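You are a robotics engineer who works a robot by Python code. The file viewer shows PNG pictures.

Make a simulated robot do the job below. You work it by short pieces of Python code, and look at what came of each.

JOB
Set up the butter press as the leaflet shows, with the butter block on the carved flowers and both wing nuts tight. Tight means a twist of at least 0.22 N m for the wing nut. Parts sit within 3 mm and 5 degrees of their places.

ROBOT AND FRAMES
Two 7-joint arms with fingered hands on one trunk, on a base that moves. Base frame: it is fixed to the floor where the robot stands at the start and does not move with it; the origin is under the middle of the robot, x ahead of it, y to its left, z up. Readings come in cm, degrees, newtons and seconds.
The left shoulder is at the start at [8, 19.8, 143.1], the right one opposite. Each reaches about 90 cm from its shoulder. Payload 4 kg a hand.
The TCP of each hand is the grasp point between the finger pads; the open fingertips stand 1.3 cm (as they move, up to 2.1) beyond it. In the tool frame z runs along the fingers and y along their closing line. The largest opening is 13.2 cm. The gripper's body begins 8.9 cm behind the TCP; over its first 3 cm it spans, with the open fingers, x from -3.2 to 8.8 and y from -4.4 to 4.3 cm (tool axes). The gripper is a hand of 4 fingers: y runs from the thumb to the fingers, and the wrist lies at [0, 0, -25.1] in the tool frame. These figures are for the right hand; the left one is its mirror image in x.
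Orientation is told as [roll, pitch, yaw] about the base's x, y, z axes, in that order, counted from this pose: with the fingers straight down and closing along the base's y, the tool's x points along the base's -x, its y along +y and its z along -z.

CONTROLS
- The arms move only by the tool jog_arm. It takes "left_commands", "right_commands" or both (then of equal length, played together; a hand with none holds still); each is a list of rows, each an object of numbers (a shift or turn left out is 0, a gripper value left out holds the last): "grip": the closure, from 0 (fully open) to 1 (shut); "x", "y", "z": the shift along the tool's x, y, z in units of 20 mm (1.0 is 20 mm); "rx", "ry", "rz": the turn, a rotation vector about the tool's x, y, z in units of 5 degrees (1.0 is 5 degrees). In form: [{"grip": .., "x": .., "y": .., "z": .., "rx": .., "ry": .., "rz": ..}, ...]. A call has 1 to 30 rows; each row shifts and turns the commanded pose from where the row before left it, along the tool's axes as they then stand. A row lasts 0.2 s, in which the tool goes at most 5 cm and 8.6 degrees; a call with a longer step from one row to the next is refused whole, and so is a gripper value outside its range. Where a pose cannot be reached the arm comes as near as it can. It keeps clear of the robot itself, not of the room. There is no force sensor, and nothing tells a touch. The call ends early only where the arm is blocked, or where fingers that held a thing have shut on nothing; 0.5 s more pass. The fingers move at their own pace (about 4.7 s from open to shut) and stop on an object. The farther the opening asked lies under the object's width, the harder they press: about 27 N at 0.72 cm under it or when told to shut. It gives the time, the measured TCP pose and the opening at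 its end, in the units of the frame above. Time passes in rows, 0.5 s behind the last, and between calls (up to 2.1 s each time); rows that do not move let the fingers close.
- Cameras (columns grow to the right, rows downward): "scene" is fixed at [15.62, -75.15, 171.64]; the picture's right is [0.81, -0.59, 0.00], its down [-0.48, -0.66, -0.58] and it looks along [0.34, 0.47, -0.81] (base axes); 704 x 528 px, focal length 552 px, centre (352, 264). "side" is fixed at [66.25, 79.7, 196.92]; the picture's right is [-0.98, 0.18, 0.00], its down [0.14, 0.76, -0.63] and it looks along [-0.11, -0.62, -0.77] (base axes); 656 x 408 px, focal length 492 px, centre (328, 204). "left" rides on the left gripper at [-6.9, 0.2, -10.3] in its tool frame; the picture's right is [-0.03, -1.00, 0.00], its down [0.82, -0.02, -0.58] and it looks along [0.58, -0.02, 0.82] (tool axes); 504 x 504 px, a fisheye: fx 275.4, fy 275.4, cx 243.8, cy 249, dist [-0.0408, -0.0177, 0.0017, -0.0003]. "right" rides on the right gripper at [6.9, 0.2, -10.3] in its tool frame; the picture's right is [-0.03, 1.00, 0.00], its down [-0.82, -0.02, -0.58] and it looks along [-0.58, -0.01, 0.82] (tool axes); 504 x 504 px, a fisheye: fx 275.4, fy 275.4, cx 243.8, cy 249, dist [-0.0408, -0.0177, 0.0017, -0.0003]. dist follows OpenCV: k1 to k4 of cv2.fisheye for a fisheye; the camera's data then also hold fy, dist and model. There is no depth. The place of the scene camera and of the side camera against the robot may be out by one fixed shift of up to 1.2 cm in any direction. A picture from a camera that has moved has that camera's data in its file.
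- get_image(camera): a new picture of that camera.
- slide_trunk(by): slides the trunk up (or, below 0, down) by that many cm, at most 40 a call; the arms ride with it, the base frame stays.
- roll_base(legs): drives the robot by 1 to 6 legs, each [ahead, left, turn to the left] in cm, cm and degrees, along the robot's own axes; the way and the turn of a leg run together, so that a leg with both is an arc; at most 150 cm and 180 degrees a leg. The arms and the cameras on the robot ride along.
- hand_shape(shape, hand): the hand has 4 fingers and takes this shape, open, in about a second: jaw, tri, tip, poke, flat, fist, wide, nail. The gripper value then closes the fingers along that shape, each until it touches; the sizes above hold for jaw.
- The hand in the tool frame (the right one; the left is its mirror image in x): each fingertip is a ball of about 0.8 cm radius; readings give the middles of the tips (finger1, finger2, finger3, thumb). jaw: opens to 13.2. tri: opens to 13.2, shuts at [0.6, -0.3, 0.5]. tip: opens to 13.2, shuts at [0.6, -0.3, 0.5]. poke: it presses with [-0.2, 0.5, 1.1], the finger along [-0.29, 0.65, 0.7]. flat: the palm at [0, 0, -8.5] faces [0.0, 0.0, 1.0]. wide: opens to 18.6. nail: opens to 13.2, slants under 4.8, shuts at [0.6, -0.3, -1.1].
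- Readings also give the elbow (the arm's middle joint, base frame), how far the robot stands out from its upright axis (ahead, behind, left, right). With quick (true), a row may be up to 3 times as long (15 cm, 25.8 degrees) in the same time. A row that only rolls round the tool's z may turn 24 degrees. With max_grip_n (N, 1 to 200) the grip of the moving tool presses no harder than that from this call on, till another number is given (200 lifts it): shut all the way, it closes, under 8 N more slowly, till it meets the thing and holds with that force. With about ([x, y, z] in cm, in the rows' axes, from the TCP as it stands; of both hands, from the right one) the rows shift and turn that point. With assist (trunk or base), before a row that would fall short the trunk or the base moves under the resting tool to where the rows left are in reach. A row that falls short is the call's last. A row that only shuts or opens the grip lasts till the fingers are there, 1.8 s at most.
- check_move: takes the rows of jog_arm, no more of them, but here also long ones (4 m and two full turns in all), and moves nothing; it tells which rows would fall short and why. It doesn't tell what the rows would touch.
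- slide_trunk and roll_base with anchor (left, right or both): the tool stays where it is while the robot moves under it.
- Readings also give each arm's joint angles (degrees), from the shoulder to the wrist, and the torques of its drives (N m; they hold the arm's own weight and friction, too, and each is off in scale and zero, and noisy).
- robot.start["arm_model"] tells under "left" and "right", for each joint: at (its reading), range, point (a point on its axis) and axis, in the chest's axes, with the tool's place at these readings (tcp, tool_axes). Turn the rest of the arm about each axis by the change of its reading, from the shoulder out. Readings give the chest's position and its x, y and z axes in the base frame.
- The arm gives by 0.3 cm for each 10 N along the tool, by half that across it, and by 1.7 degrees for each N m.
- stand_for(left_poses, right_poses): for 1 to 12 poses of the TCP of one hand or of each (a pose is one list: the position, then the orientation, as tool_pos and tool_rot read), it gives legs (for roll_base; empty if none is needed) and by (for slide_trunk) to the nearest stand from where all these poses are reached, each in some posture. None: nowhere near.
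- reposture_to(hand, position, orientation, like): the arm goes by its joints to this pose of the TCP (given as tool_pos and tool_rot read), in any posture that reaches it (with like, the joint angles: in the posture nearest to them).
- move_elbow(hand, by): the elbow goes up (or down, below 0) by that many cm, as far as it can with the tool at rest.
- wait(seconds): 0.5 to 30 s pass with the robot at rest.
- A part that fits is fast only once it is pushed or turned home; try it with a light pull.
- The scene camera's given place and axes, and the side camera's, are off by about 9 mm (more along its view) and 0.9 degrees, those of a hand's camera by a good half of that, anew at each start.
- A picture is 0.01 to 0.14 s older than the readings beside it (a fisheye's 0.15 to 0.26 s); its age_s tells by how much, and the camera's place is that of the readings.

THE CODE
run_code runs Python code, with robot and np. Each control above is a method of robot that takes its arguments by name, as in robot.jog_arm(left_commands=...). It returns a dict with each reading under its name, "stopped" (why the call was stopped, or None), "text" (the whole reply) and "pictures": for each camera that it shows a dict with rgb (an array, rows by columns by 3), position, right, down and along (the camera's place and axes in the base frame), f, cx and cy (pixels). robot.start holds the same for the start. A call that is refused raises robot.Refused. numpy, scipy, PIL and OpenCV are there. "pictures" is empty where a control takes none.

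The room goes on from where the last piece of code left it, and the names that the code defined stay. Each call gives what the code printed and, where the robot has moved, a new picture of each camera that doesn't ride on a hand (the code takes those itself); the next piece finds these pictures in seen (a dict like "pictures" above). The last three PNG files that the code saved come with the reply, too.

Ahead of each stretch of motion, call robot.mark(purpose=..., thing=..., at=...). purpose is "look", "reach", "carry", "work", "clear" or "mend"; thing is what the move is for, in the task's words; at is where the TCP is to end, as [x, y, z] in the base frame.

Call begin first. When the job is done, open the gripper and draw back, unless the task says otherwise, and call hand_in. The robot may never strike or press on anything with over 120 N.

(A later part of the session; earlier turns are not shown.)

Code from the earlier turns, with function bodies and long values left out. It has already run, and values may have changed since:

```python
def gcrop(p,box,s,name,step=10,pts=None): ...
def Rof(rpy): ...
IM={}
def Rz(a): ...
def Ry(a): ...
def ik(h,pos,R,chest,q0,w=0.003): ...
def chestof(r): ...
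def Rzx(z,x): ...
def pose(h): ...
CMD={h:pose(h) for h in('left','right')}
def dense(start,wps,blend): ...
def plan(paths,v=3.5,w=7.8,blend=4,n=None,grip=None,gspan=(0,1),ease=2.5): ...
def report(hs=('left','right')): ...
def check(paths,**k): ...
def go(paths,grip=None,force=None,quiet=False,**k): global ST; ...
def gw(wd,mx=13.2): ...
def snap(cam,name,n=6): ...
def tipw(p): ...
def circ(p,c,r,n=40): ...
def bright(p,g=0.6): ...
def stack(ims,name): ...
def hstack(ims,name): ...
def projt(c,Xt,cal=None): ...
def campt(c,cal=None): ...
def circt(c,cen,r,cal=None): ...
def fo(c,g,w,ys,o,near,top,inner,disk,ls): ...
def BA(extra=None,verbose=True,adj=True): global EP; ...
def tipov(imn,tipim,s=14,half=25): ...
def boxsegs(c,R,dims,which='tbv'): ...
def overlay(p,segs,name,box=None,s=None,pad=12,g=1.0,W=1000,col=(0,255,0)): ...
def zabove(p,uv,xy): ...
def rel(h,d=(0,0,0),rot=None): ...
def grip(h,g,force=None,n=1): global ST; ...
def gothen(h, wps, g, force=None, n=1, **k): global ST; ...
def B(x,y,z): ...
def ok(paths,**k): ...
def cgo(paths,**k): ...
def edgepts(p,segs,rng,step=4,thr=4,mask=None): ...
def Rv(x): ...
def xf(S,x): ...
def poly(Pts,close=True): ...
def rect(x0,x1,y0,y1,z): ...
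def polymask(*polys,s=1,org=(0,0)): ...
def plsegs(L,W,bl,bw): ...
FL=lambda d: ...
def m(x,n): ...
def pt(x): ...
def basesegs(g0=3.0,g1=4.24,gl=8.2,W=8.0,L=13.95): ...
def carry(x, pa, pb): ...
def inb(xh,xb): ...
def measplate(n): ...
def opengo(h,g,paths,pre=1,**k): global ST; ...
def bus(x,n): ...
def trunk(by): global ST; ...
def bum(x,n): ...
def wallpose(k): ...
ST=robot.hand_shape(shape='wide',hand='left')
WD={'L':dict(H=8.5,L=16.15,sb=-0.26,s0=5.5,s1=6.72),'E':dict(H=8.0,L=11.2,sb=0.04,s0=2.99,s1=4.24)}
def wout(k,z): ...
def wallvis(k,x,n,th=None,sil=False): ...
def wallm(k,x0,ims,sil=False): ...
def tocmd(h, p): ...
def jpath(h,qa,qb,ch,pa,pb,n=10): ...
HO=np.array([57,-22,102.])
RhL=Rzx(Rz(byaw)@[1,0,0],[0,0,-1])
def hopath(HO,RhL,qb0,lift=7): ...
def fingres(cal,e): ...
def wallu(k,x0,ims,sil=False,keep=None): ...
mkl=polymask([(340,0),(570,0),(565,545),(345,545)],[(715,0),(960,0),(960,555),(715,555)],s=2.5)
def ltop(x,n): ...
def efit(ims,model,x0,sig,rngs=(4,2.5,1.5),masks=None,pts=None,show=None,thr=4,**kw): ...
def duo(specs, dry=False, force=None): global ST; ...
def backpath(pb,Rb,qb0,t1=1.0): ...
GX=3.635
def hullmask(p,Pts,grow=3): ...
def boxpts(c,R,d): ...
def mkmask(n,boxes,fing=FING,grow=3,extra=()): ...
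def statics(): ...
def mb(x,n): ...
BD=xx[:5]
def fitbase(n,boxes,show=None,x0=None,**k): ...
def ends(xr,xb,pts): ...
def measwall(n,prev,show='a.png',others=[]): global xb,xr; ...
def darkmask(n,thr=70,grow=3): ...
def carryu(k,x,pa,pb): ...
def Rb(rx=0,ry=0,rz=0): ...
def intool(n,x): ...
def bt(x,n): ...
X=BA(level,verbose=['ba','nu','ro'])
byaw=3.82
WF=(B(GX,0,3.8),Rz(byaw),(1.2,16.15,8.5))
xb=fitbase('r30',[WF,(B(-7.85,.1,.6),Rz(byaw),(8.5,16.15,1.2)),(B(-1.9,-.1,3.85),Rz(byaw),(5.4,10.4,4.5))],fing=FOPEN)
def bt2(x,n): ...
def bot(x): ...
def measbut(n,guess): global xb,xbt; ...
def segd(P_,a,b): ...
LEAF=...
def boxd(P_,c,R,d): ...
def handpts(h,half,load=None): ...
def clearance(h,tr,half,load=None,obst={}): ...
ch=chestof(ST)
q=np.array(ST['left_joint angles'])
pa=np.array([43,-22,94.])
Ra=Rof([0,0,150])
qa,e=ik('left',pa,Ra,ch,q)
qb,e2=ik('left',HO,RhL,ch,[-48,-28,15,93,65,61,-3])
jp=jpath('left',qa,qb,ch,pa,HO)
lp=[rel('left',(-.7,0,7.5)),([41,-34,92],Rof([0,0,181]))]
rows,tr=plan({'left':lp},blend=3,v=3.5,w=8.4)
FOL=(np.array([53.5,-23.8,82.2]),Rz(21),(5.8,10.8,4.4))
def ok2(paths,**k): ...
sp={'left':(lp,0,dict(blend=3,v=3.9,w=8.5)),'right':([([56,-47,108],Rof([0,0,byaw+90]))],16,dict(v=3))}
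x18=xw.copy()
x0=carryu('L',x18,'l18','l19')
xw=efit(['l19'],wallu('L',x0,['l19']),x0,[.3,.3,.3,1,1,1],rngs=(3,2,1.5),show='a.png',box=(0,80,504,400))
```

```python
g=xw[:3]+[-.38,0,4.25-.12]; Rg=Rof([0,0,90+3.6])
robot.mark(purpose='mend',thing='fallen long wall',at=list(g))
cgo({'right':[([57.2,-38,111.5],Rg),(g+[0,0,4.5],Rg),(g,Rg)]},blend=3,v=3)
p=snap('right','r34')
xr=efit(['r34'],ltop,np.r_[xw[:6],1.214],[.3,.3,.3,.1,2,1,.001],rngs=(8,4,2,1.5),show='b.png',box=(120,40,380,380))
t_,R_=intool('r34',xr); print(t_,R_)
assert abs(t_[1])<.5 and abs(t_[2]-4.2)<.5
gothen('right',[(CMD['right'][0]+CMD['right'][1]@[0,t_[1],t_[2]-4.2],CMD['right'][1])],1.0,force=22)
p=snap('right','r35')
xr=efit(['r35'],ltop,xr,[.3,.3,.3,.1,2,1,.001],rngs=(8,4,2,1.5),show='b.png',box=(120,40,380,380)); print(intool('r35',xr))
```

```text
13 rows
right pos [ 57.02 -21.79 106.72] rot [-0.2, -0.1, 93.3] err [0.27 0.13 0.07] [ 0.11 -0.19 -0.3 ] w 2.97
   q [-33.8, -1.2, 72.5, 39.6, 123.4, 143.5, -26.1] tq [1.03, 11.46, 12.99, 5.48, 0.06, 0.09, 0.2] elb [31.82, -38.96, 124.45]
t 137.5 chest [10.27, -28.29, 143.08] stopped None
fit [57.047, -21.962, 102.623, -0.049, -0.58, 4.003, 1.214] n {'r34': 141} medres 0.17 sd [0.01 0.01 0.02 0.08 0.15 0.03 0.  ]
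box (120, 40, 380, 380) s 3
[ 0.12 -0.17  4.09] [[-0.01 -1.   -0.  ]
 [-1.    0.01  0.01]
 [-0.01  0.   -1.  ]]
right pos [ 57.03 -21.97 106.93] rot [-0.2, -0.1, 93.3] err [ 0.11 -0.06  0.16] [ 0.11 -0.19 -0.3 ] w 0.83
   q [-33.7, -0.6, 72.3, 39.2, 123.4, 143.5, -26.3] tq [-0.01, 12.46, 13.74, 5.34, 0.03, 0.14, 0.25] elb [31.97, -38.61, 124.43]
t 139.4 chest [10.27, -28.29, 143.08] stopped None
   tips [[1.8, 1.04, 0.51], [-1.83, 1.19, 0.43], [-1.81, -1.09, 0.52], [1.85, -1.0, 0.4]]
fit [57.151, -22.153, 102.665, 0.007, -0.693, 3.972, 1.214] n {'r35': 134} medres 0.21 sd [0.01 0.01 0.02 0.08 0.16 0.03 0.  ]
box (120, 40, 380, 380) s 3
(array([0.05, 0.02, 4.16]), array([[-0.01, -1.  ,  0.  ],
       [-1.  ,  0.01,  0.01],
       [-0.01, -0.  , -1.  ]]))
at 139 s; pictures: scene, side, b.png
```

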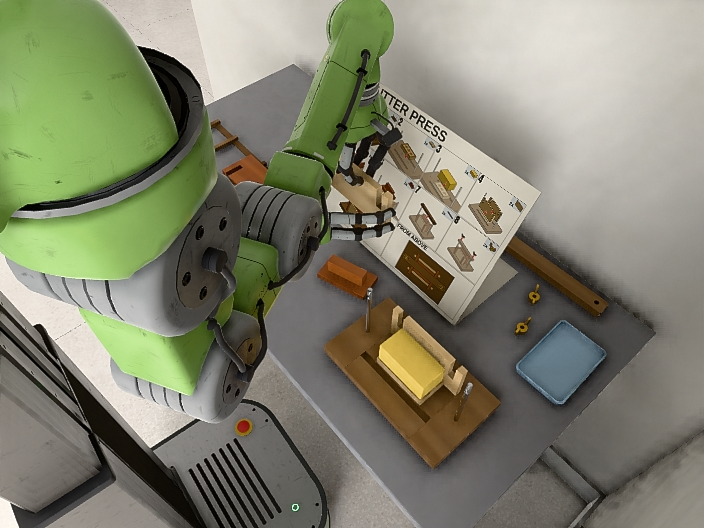

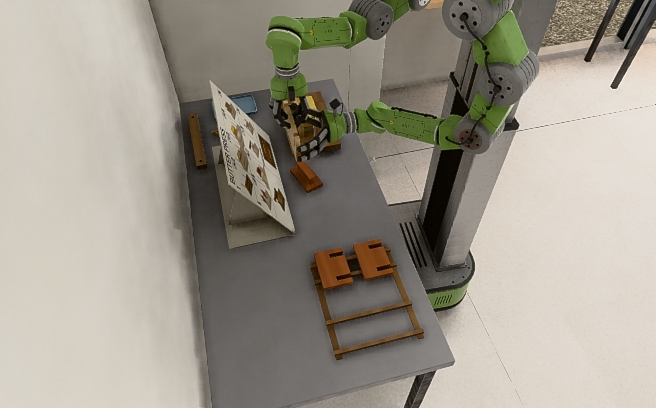

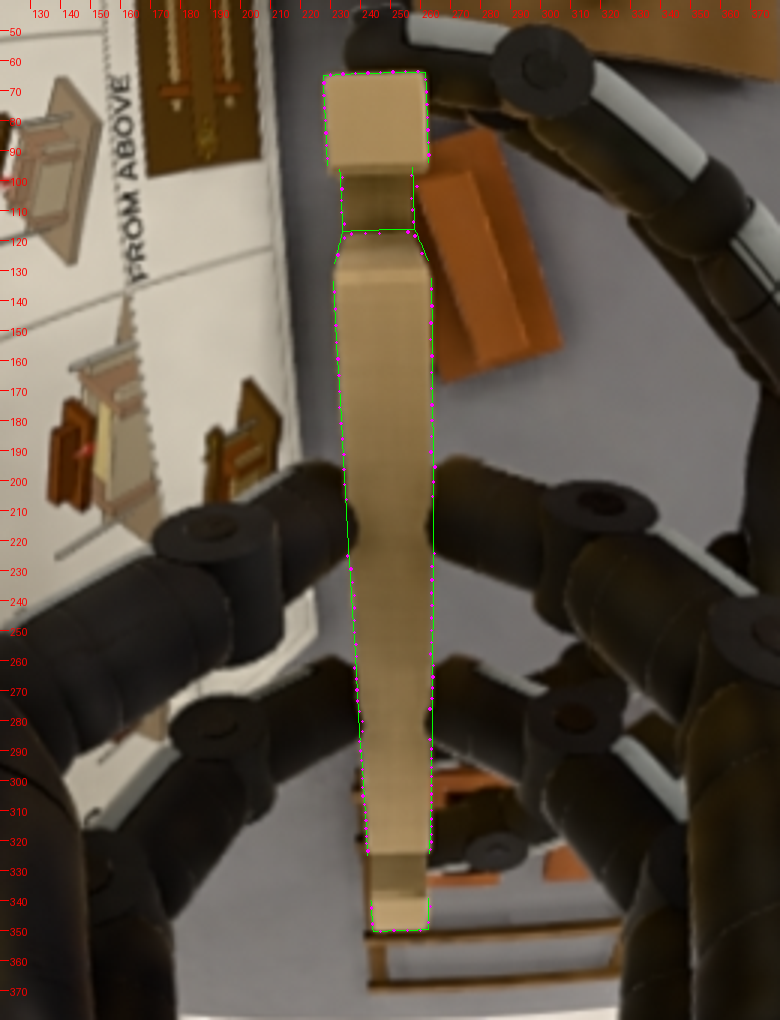

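```python
grip('left',0.0)
p=snap('left','l20')
xw=efit(['l20'],wallu('L',xw,['l20']),carry(xw,'l19','l20'),[.3,.3,.3,2,2,2],rngs=(5,3,2,1.5),show='a.png',box=(0,80,504,400),masks={'l20':mkl})
p=snap('right','r36'); report(['right'])
xr=efit(['r36'],ltop,np.r_[xr[:3],xw[3],xr[4:]],[.3,.3,.3,.1,2,1,.001],rngs=(6,3,2,1.5)); print(intool('r36',xr))
```

```text
left pos [ 57.14 -21.94 102.02] rot [104.6, -90.0, -100.4] err [0.14 0.06 0.02] [0.   0.   0.33] w 18.6
   q [-47.7, -39.2, 35.9, 78.7, 61.8, 62.3, 1.5] tq [0.15, 1.65, 8.01, 6.71, -0.87, 0.18, -0.08] elb [12.56, -2.55, 113.17]
t 140.8 chest [10.27, -28.28, 143.08] stopped None
   tips [[-1.85, 10.22, -1.27], [1.83, 10.18, -1.27], [1.72, -10.18, -1.31], [-1.77, -10.1, -1.42]]
fit [57.09, -21.899, 102.593, 0.218, -1.245, 3.542] n {'l20': 334} medres 0.3 sd [0.   0.01 0.   0.03 0.05 0.07]
box (0, 80, 504, 400) s 3
right pos [ 57.03 -21.96 106.94] rot [-0.2, -0.1, 93.3] err [ 0.11 -0.05  0.17] [ 0.11 -0.19 -0.3 ] w 0.83
   q [-33.7, -0.6, 72.3, 39.3, 123.4, 143.5, -26.3] tq [0.6, 12.46, 13.69, 5.85, 0.0, 0.04, 0.19] elb [31.97, -38.61, 124.43]
t 140.8 chest [10.27, -28.28, 143.08] stopped None
fit [57.152, -22.118, 102.668, 0.259, -0.783, 3.821, 1.213] n {'r36': 135} medres 0.19 sd [0.01 0.01 0.02 0.08 0.13 0.03 0.  ]
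(array([0.03, 0.02, 4.17]), array([[-0.01, -1.  ,  0.  ],
       [-1.  ,  0.01,  0.01],
       [-0.01, -0.  , -1.  ]]))
at 141 s; pictures: scene, side, a.png
```

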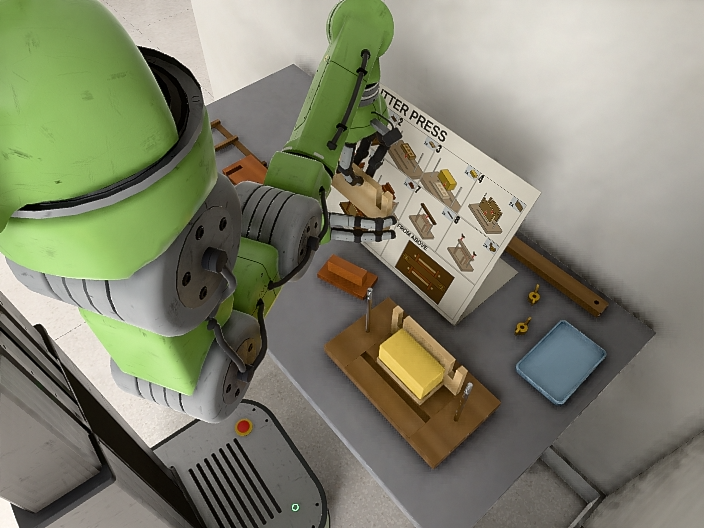

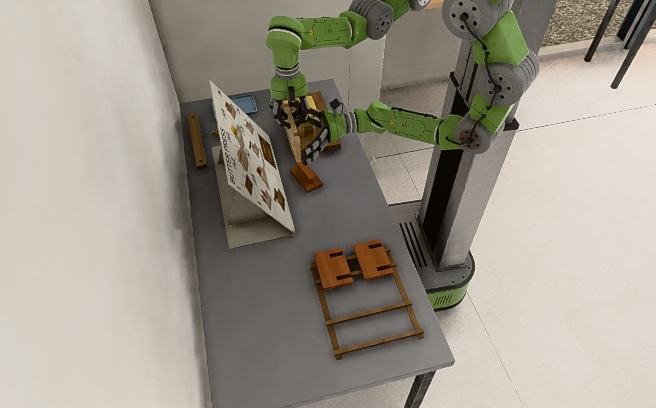

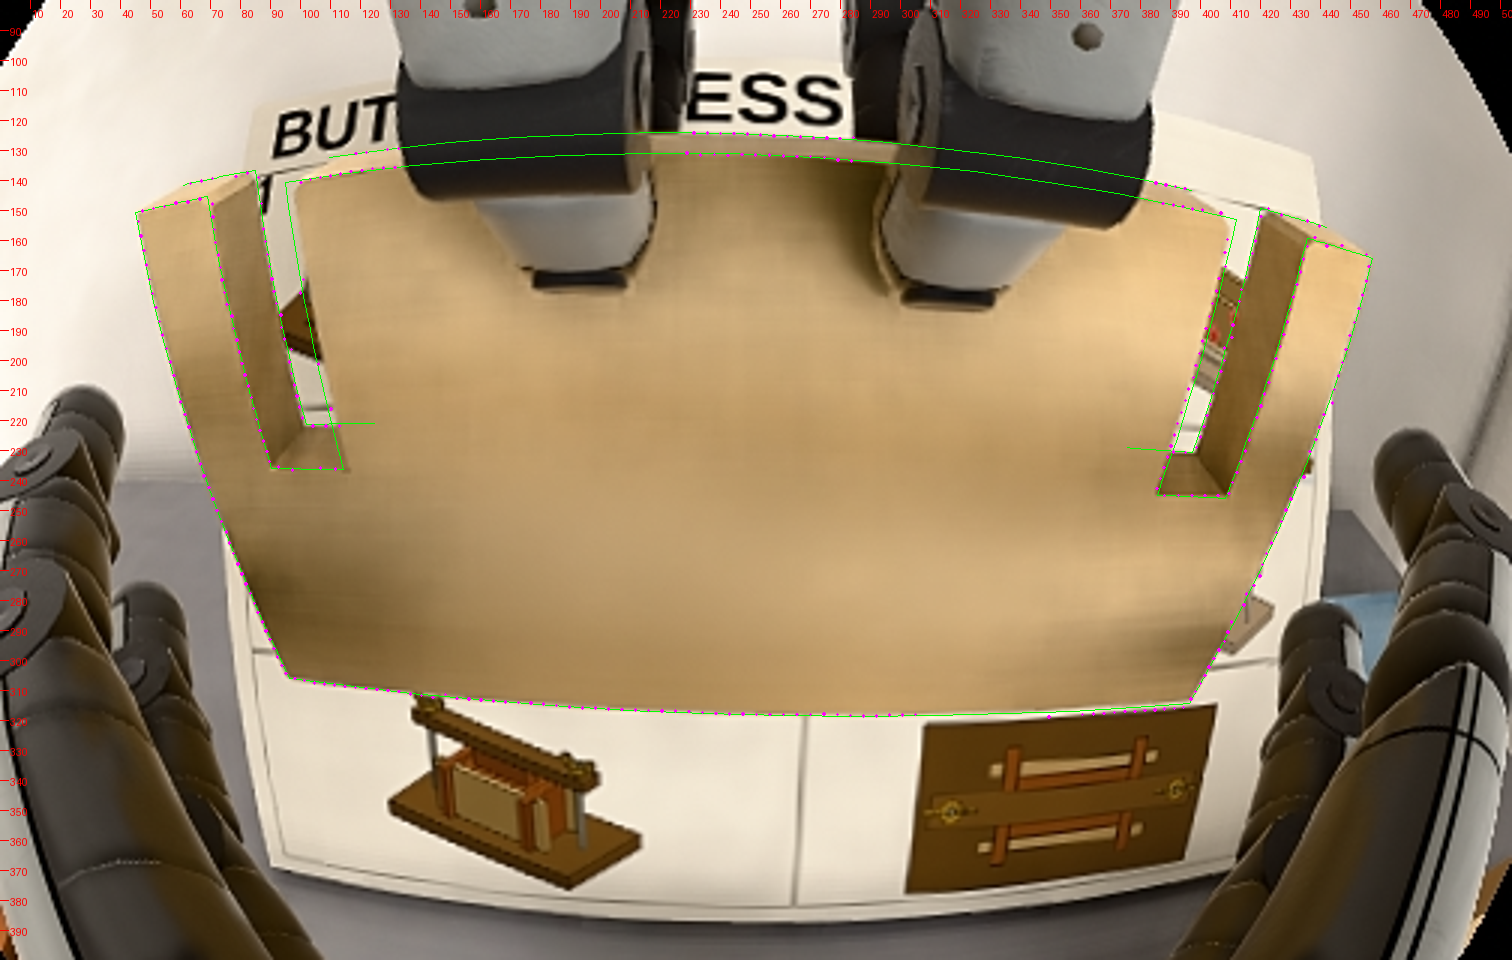

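```python
cE2,aE2=wallpose('E2'); cE1,aE1=wallpose('E1')
lp=backpath(cE1+[0,0,9],Rof([0,0,180+aE1]),[27,0,21,86,135,125,20],.9)
Rp=Rb(-.2,.6,.6)@CMD['right'][1]
tgt=B(-GX-.15,0,15.3)
rp=[([60.8,-22,106.8],CMD['right'][1]),(B(10,1,19.5),Rp),(B(1,0,18.5),Rp),(B(-GX-.15,0,16.3),Rp),(tgt,Rp)]
sp={'right':(rp,0,dict(v=2.6,blend=4)),'left':(lp,7,dict(w=8.5,blend=3,ease=2,grip={'left':gw(13.6,18.6)},gspan=(.3,1)))}
robot.mark(purpose='mend',thing='fallen long wall',at=list(tgt))
duo(sp)
measwall('r37','r36',others=[WF]); print(intool('r37',xr)[0])
```

```text
[-48. -39.  36.  79.  62.  62.   2.] [ 30.  -3.  24.  85. 130. 134.  14.] 0.0
{'right': 19, 'left': 29}
right pos [ 45.61 -48.34  98.11] rot [0.5, 0.1, 94.0] err [ 0.2  -0.15  0.06] [ 0.11 -0.09 -0.2 ] w 0.73
   q [0.5, -53.9, 80.0, 77.7, 132.1, 131.2, -52.2] tq [0.23, 2.5, 11.08, 5.87, -0.01, 0.11, 0.16] elb [14.81, -47.95, 119.54]
left pos [52.62 10.45 93.59] rot [-10.3, -4.6, 173.5] err [ 0.15 -0.08  0.  ] [-0.05 -0.09  0.13] w 13.66
   q [21.6, -12.9, 44.6, 72.8, 121.5, 129.9, 11.7] tq [-0.52, 8.8, 11.6, 6.36, -0.37, 0.01, -0.26] elb [25.67, -5.43, 114.17]
t 147.1 chest [10.15, -28.24, 142.76] stopped None
fit [45.439, -48.266, 93.946, 0.151, 0.05, 4.506, 1.214] n {'r37': 134} medres 0.2 sd [0.01 0.01 0.02 0.08 0.13 0.03 0.  ]
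fit [49.16, -47.887, 82.701, 0.003, 0.014, 3.827] n {'r37': 88} medres 0.1 sd [0.01 0.01 0.04 0.1  0.1  0.06]
(array([-3.74, -0.13, 11.24]), array([0.15, 0.04, 0.68]))
[[-3.65 -8.19  6.97]
 [-3.84  7.96  7.02]
 [-3.74 -0.14 15.49]]
[[1.8, 1.04, 0.51], [-1.83, 1.19, 0.43], [-1.81, -1.09, 0.52], [1.86, -1.0, 0.49]]
box (60, 0, 440, 400) s 2.5
[0.02 0.04 4.14]
at 147 s; pictures: scene, side, a.png
```

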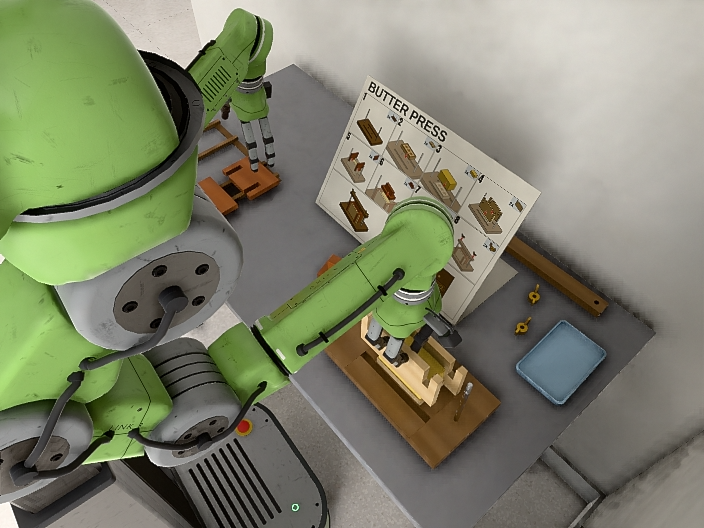

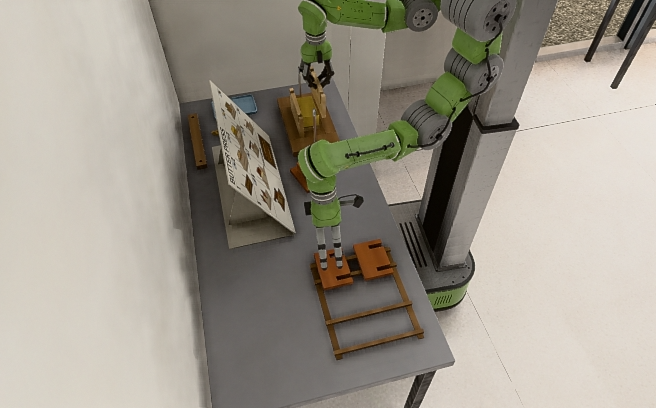

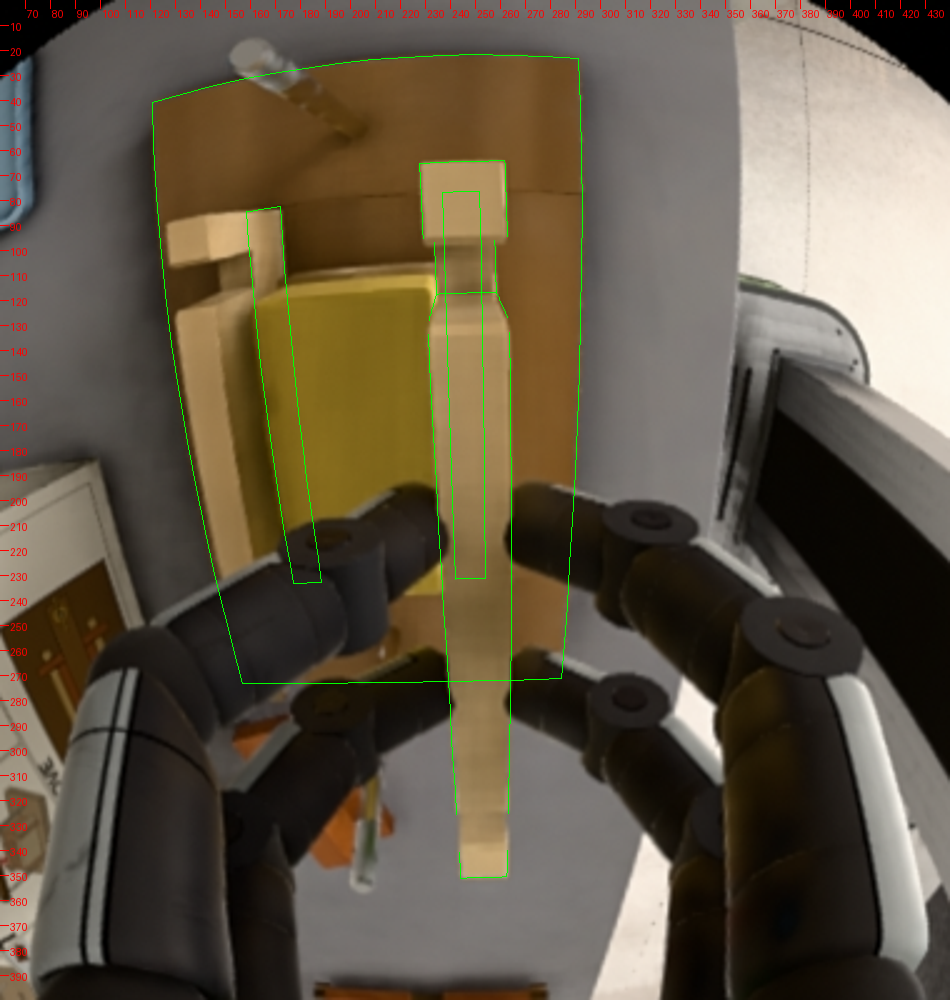

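```python
R_=Rb(-.1,0,-.7)
go({'right':[rel('right',Rz(byaw)@[.03,.12,-.7],R_),rel('right',Rz(byaw)@[.03,.12,-5.0],R_)]},v=1.2,blend=.3)
measwall('r38','r37',others=[WF])
```

```text
7 rows
right pos [ 45.54 -47.98  93.05] rot [0.6, 0.0, 93.4] err [0.11 0.09 0.  ] [ 0.3   0.02 -0.1 ] w 0.73
   q [0.1, -48.7, 70.2, 76.5, 137.9, 121.8, -45.5] tq [-0.08, 1.43, 10.82, 6.21, 0.06, -0.02, 0.23] elb [14.99, -48.01, 117.63]
t 148.8 chest [10.17, -28.23, 142.76] stopped None
fit [45.477, -48.208, 88.783, 0.108, 0.18, 4.157, 1.214] n {'r38': 138} medres 0.17 sd [0.01 0.01 0.02 0.08 0.13 0.03 0.  ]
fit [49.209, -47.981, 82.585, -0.033, 0.01, 3.857] n {'r38': 96} medres 0.08 sd [0.01 0.01 0.02 0.08 0.09 0.06]
(array([-3.74,  0.02,  6.2 ]), array([0.14, 0.17, 0.3 ]))
[[-3.71 -8.04  1.93]
 [-3.79  8.11  1.97]
 [-3.73  0.01 10.45]]
[[1.8, 1.04, 0.51], [-1.83, 1.19, 0.43], [-1.81, -1.09, 0.52], [1.86, -1.0, 0.49]]
box (60, 0, 440, 400) s 2.5
at 149 s; pictures: scene, side, a.png
```

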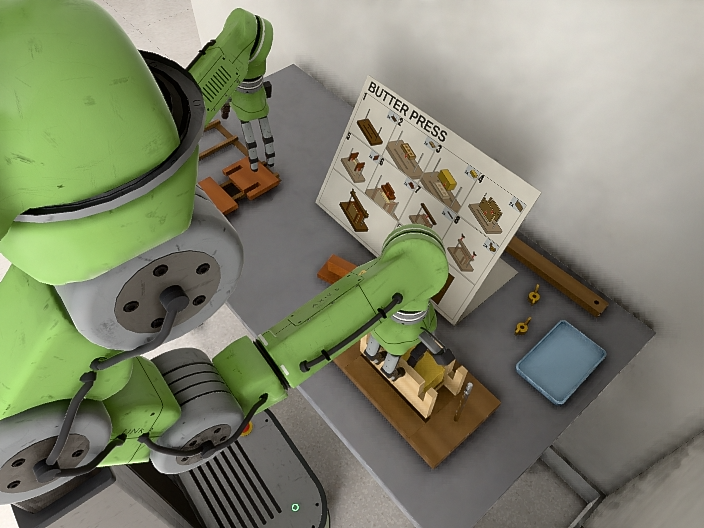

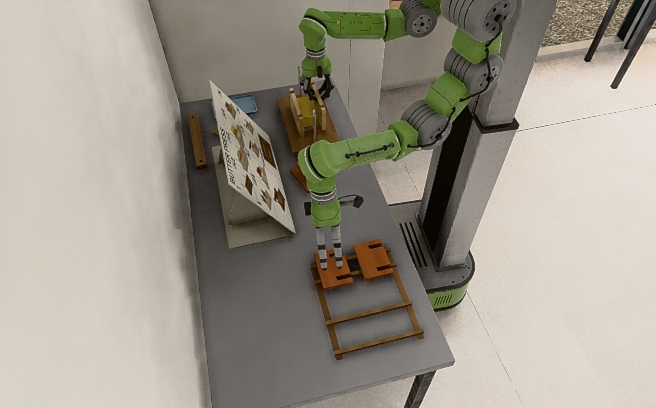

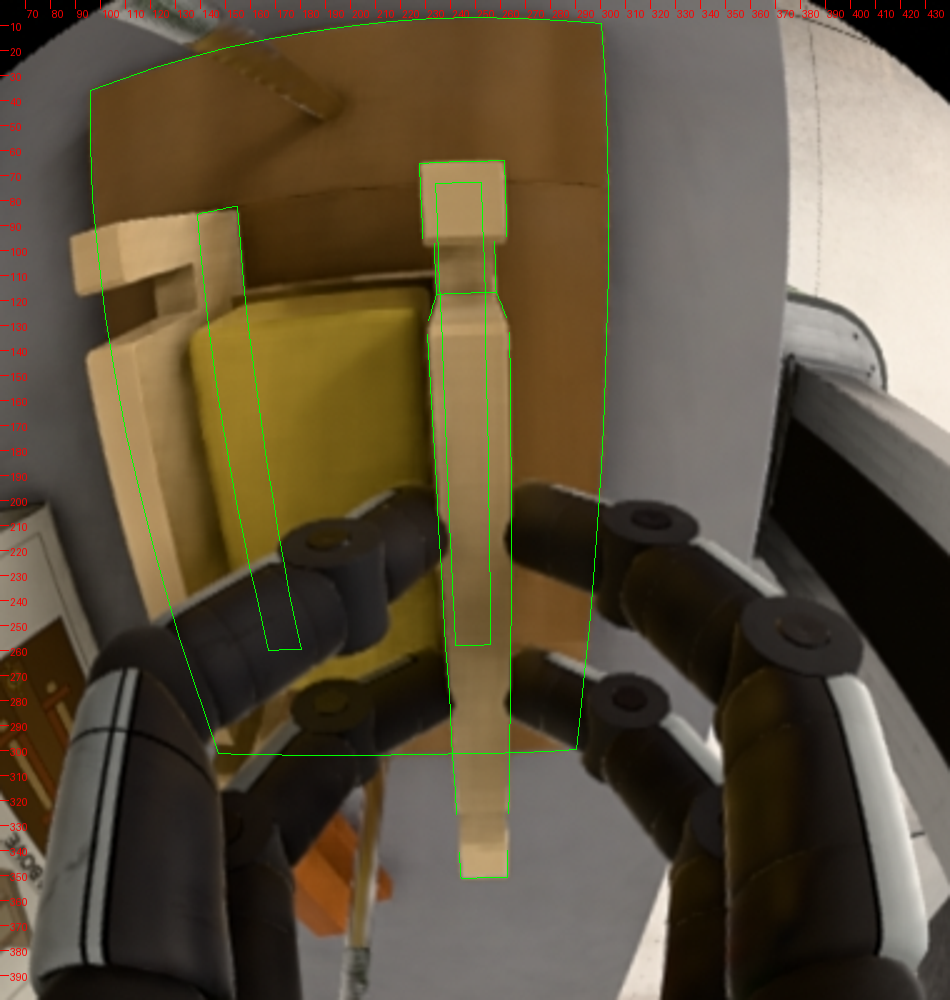

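```python
R_=Rb(0,0,-.3)
go({'right':[rel('right',Rz(byaw)@[.07,-.02,-.8],R_),rel('right',Rz(byaw)@[.07,-.02,-2.25],R_)]},v=.5,blend=.3)
measwall('r39','r38',others=[WF])
```

```text
7 rows
right pos [ 45.72 -48.04  91.05] rot [0.5, 0.0, 92.9] err [0.22 0.05 0.25] [ 0.31 -0.08 -0.3 ] w 0.78
   q [0.3, -46.4, 66.6, 75.2, 140.2, 118.1, -43.0] tq [0.55, 2.01, 9.19, 4.6, 0.19, 0.03, 0.15] elb [15.03, -48.12, 116.77]
t 150.4 chest [10.11, -28.25, 142.77] stopped None
fit [45.638, -48.04, 86.742, 0.398, 0.238, 3.852, 1.214] n {'r39': 132} medres 0.18 sd [0.01 0.01 0.04 0.08 0.13 0.04 0.  ]
fit [49.2, -47.82, 82.676, 0.068, -0.0, 3.862] n {'r39': 82} medres 0.11 sd [0.01 0.01 0.01 0.07 0.09 0.06]
(array([-3.57,  0.02,  4.07]), array([ 0.33,  0.24, -0.01]))
[[-3.59 -8.03 -0.23]
 [-3.58  8.12 -0.14]
 [-3.55  0.    8.32]]
[[1.8, 1.04, 0.51], [-1.83, 1.19, 0.43], [-1.8, -0.92, 0.38], [1.86, -1.0, 0.49]]
box (60, 0, 440, 400) s 2.5
at 150 s; pictures: scene, side, a.png
```

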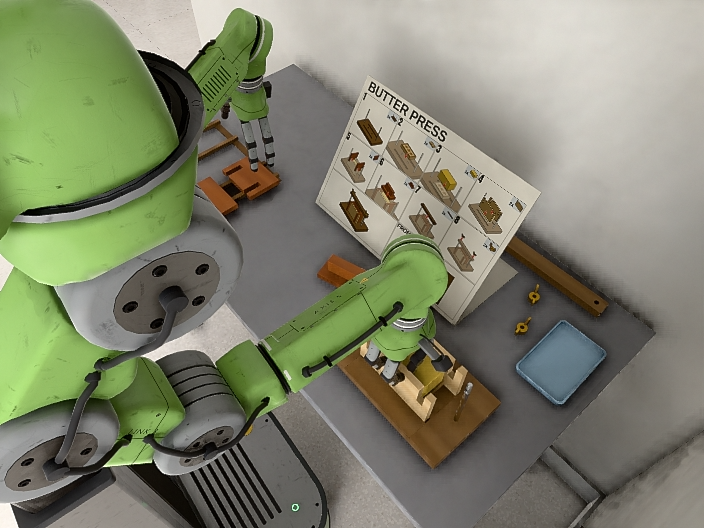

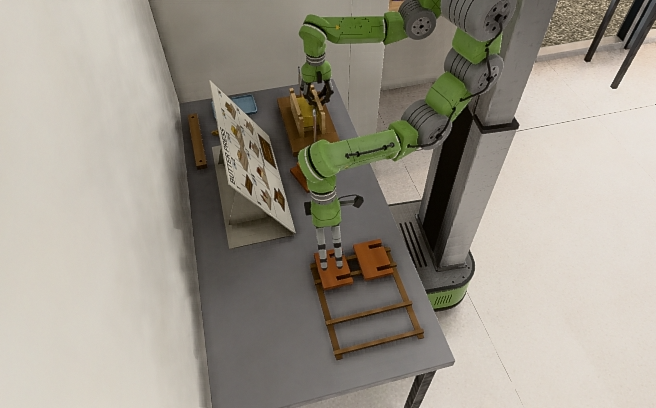

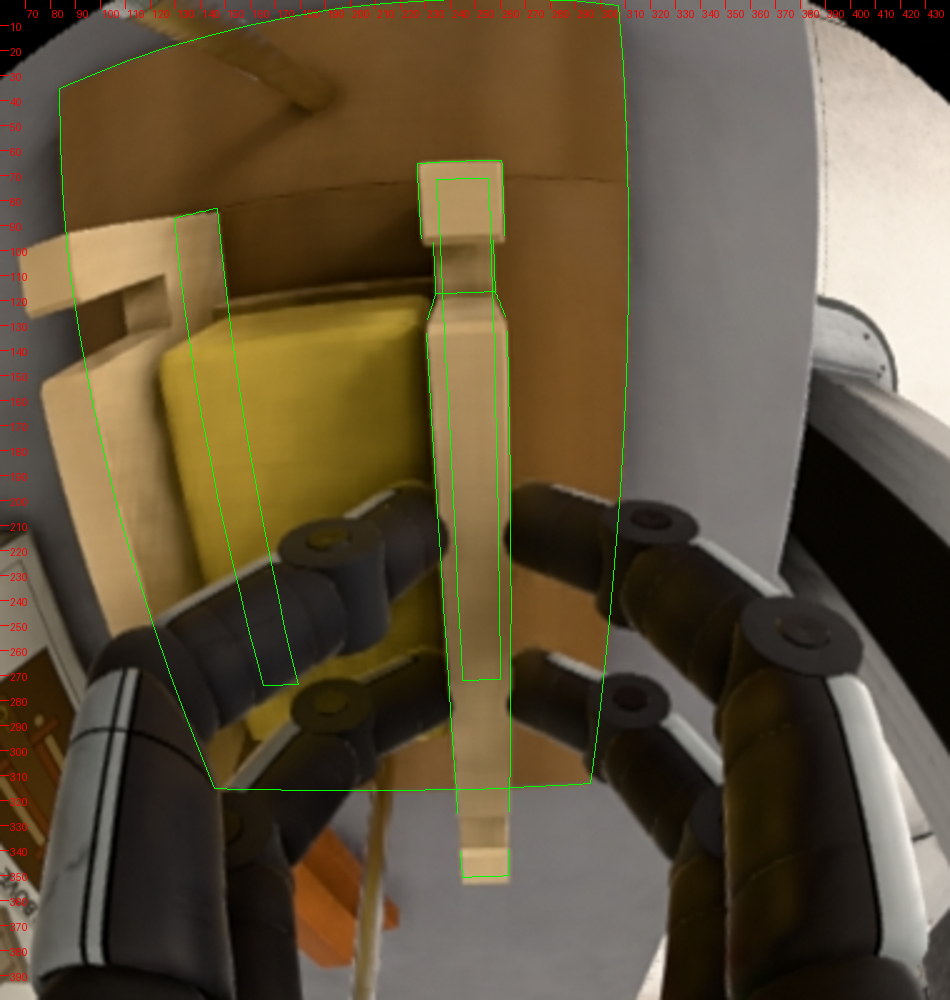

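```python
def ltop(x,n):
    t=x[6]/2; d=WD['L']; h=d['H']/2; l=d['L']/2; S=[]; ch=.15
    for sx in(-t,t):
        S+=[((sx,-l,h),(sx,-d['s1']-ch,h)),((sx,-d['s0']+ch,h),(sx,d['s0']-ch,h)),((sx,d['s1']+ch,h),(sx,l,h)),((sx,-d['s1']+.1,-d['sb']),(sx,-d['s0'],-d['sb'])),((sx,-d['s0'],-d['sb']),(sx,-d['s0'],h-.5))]
    S+=[((-t,-l,h),(t,-l,h)),((-t,l,h),(t,l,h)),((-t,-d['s0'],-d['sb']),(t,-d['s0'],-d['sb']))]*3
    return xf(S,x)
for n,x0 in(('r38',[45.477,-48.208,88.783,0.108,0.18,4.157,1.214]),('r39',xr)):
    x_=efit([n],ltop,x0,[.1,.2,.3,3,2,1,.001],rngs=(5,3,2,1.5)); print(intool(n,x_)[0])
print(ends(x_,xb,[(0,-8.075,-4.25),(0,8.075,-4.25),(0,0,4.25)]))
snap('scene','s9'); snap('side','d9')
hstack([gcrop(IM['s9'],(350,320,450,430),7,'/tmp/t.jpg'),gcrop(IM['s7'],(350,320,450,430),7,'/tmp/t.jpg')],'b.png')
gcrop(IM['d9'],(285,85,345,150),14,'c.png')
```

```text
fit [45.474, -48.168, 88.701, 0.925, 0.182, 4.153, 1.214] n {'r38': 170} medres 0.16 sd [0.01 0.01 0.03 0.21 0.14 0.03 0.  ]
[-0.03  0.04  4.22]
fit [45.632, -47.921, 86.734, 2.368, 0.206, 3.841, 1.214] n {'r39': 172} medres 0.17 sd [0.01 0.01 0.03 0.22 0.13 0.03 0.  ]
[-0.1   0.05  4.19]
[[-3.59 -7.75 -0.51]
 [-3.58  8.38  0.13]
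 [-3.55 -0.03  8.3 ]]
at 150 s; pictures: b.png, c.png
```

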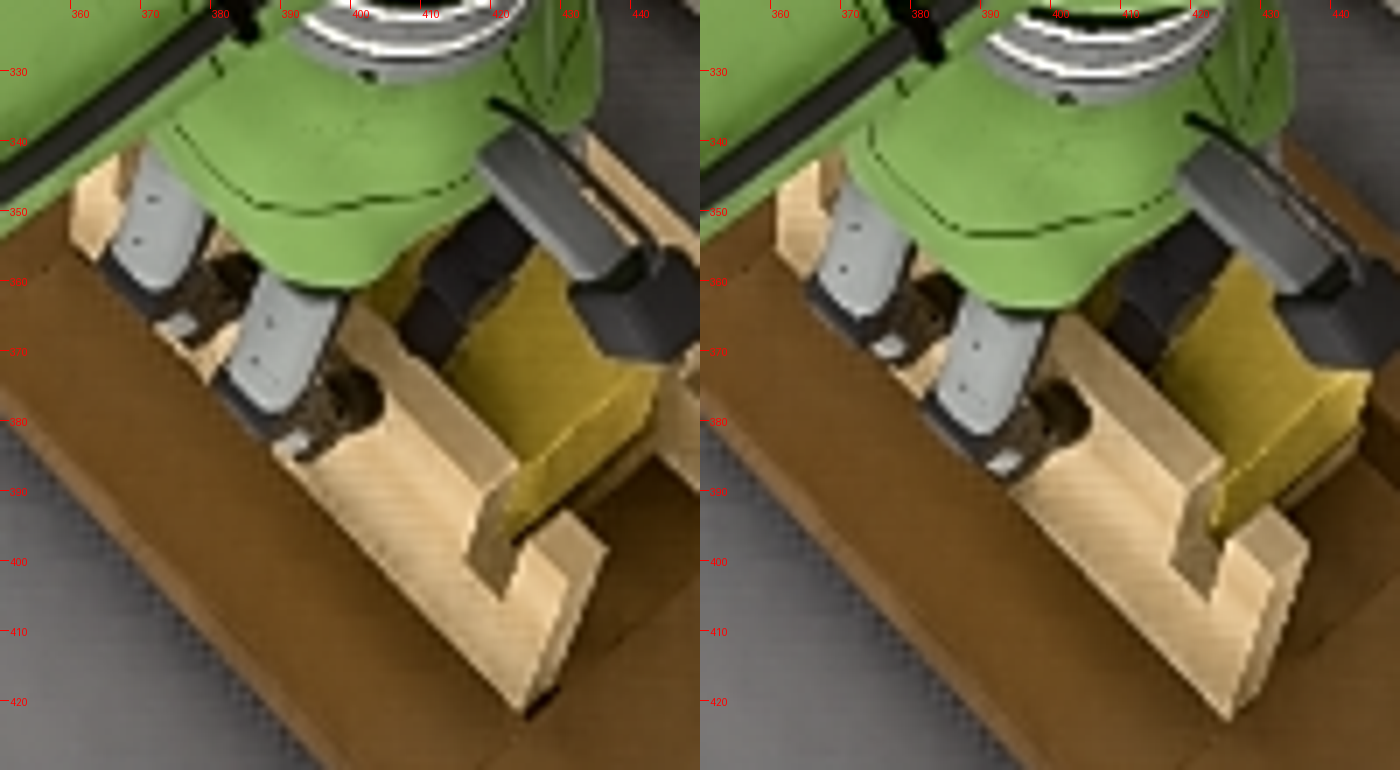

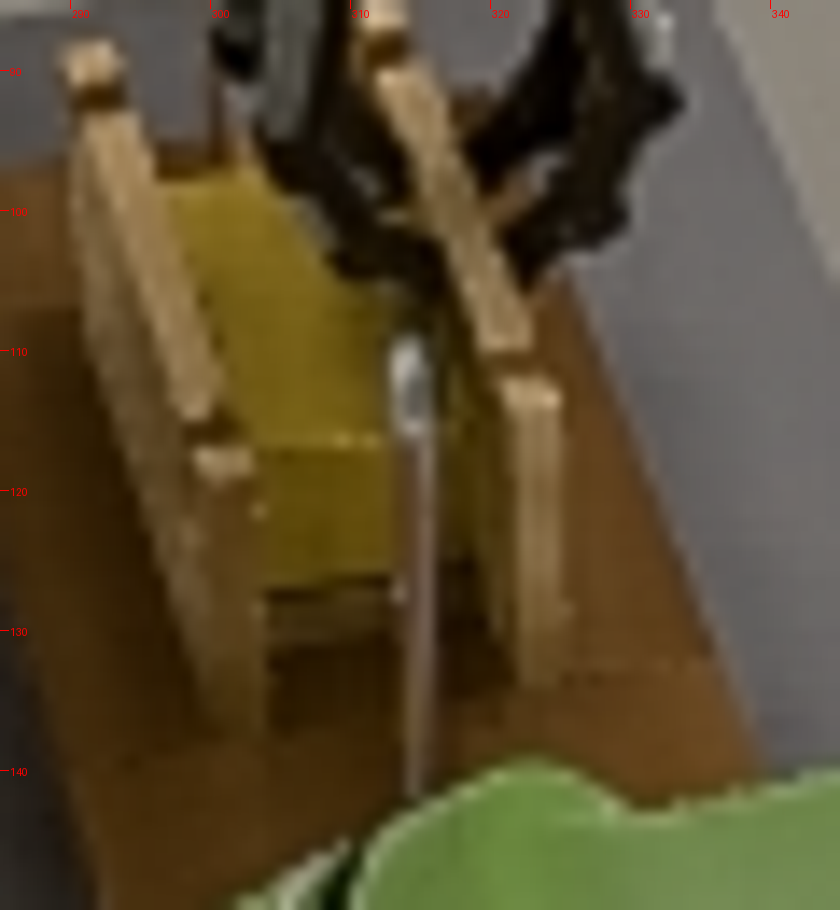

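```python
def measwall(n,prev,show='a.png',others=[]):
    global xr,xb
    p=snap('right',n)
    xr=efit([n],ltop,np.r_[carry(xr,prev,n),1.214],[.1,.2,.3,3,2,1,.001],rngs=(5,3,2,1.5))
    xb=fitbase(n,[(xr[:3],Rv(xr[3:6]),(1.2,16.15,8.5))]+others)
    print(inb(xr,xb)); print(ends(xr,xb,[(0,-8.075,-4.25),(0,8.075,-4.25),(0,0,4.25)])); print(ST['right_fingertips'],intool(n,xr)[0])
    overlay(p,np.vstack([xf(basesegs(*BD),xb),ltop(xr,0)]),show,box=(60,0,440,400),s=2.5)
# bias of the free tilt fit, from the picture where the wall sat flat
efit(['r21'],ltop,[45.679,-48.27,86.586,0.107,0.735,3.963,1.214],[.2,.2,.3,3,2,1,.001],rngs=(5,3,2,1.5))
xr=x_
go({'right':[rel('right',(0,0,.3)),rel('right',Rz(byaw)@[-.05,-.05,.42],Rb(-.8))]},v=.3,blend=.1)
measwall('r40','r39',others=[WF])
```

```text
fit [45.686, -48.164, 86.496, 0.414, 0.737, 3.987, 1.214] n {'r21': 182} medres 0.17 sd [0.01 0.01 0.02 0.19 0.13 0.03 0.  ]
4 rows
right pos [ 45.62 -48.07  90.99] rot [0.5, 0.7, 93.0] err [ 0.16  0.07 -0.23] [ 0.41 -0.07 -0.2 ] w 0.78
   q [-0.3, -46.8, 66.9, 75.6, 139.2, 118.4, -42.6] tq [0.01, 2.49, 10.25, 5.07, -0.11, 0.06, 0.22] elb [14.9, -48.03, 117.0]
t 151.8 chest [10.15, -28.24, 142.76] stopped None
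fit [45.549, -48.165, 86.911, 1.582, -0.151, 3.56, 1.214] n {'r40': 173} medres 0.17 sd [0.01 0.01 0.03 0.22 0.13 0.03 0.  ]
fit [49.199, -47.961, 82.768, -0.015, 0.004, 3.827] n {'r40': 94} medres 0.08 sd [0.01 0.01 0.01 0.06 0.09 0.05]
(array([-3.66,  0.04,  4.14]), array([ 1.6 , -0.15, -0.27]))
[[-3.68 -7.91 -0.33]
 [-3.61  8.23  0.12]
 [-3.67 -0.08  8.39]]
[[1.8, 1.04, 0.51], [-1.83, 1.19, 0.43], [-1.8, -0.92, 0.38], [1.86, -1.0, 0.49]] [-0.1   0.01  4.25]
box (60, 0, 440, 400) s 2.5
at 152 s; pictures: scene, side, a.png
```

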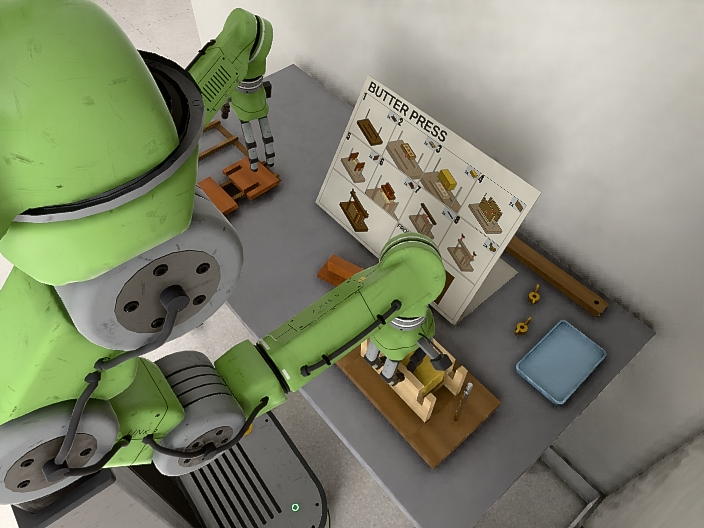

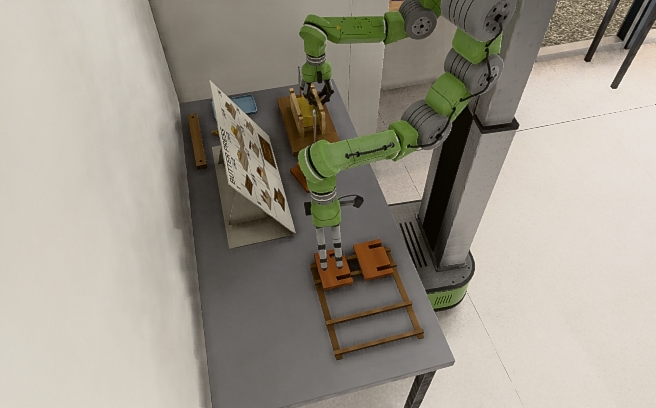

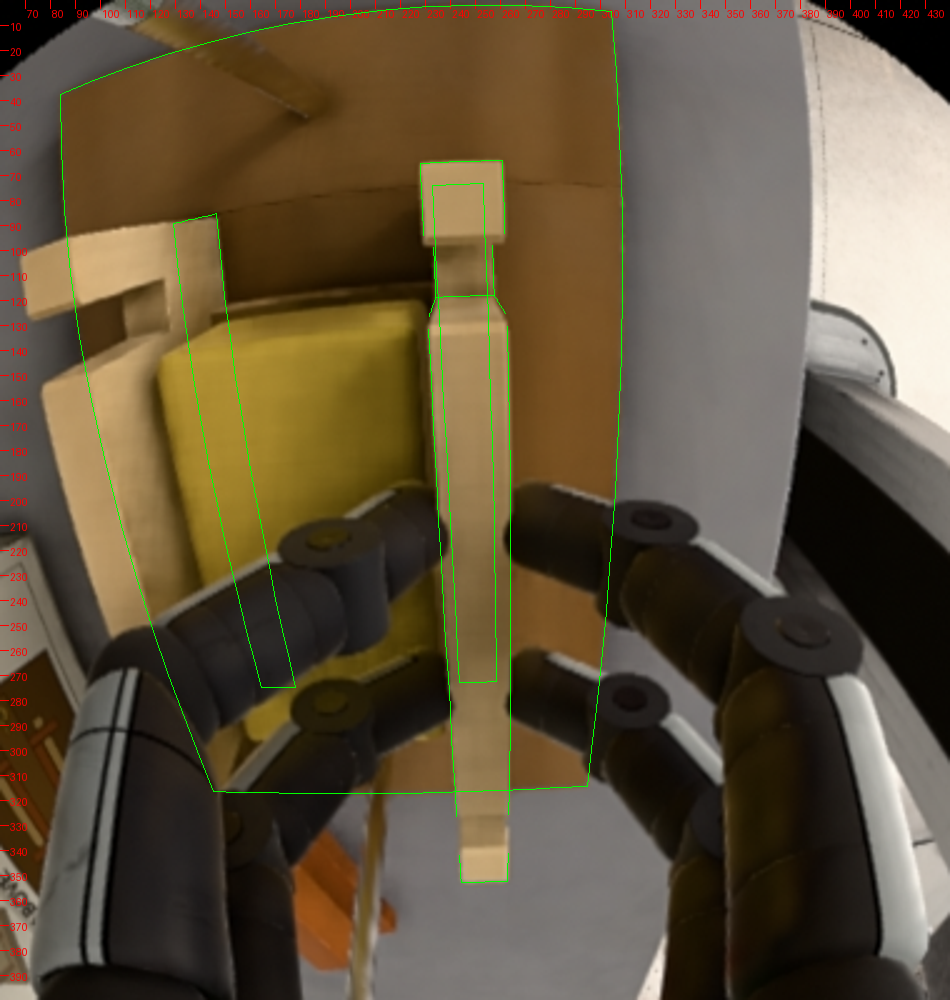

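```python
R_=Rb(-1.15,0,.2)
go({'right':[rel('right',Rz(byaw)@[0,0,0],R_),rel('right',Rz(byaw)@[-.02,0,-.6],R_)]},v=.25,w=.6,blend=.05)
measwall('r41','r40',others=[WF])
snap('scene','s10');hstack([gcrop(IM['s10'],(350,320,450,430),7,'/tmp/t.jpg'),gcrop(IM['s7'],(350,320,450,430),7,'/tmp/t.jpg')],'b.png')
```

```text
7 rows
right pos [ 45.53 -48.22  90.68] rot [0.4, 1.5, 93.0] err [ 0.09 -0.08  0.06] [ 0.76 -0.14 -0.4 ] w 0.78
   q [-1.1, -46.4, 66.1, 75.5, 138.9, 117.5, -41.4] tq [0.49, 1.84, 8.28, 4.85, 0.16, 0.03, 0.18] elb [14.84, -48.07, 116.91]
t 153.4 chest [10.12, -28.24, 142.77] stopped None
fit [45.47, -48.088, 86.524, 1.071, -0.113, 3.739, 1.214] n {'r41': 173} medres 0.15 sd [0.01 0.01 0.03 0.22 0.13 0.04 0.  ]
fit [49.141, -47.83, 82.794, 0.025, -0.007, 3.812] n {'r41': 104} medres 0.09 sd [0.01 0.01 0.01 0.06 0.09 0.05]
(array([-3.68, -0.01,  3.73]), array([ 1.05, -0.11, -0.07]))
[[-3.68 -8.01 -0.67]
 [-3.66  8.14 -0.37]
 [-3.69 -0.09  7.98]]
[[1.8, 1.04, 0.51], [-1.83, 1.19, 0.43], [-1.8, -0.92, 0.38], [1.86, -1.0, 0.49]] [-0.11  0.02  4.27]
box (60, 0, 440, 400) s 2.5
at 153 s; pictures: scene, side, a.png, b.png
```

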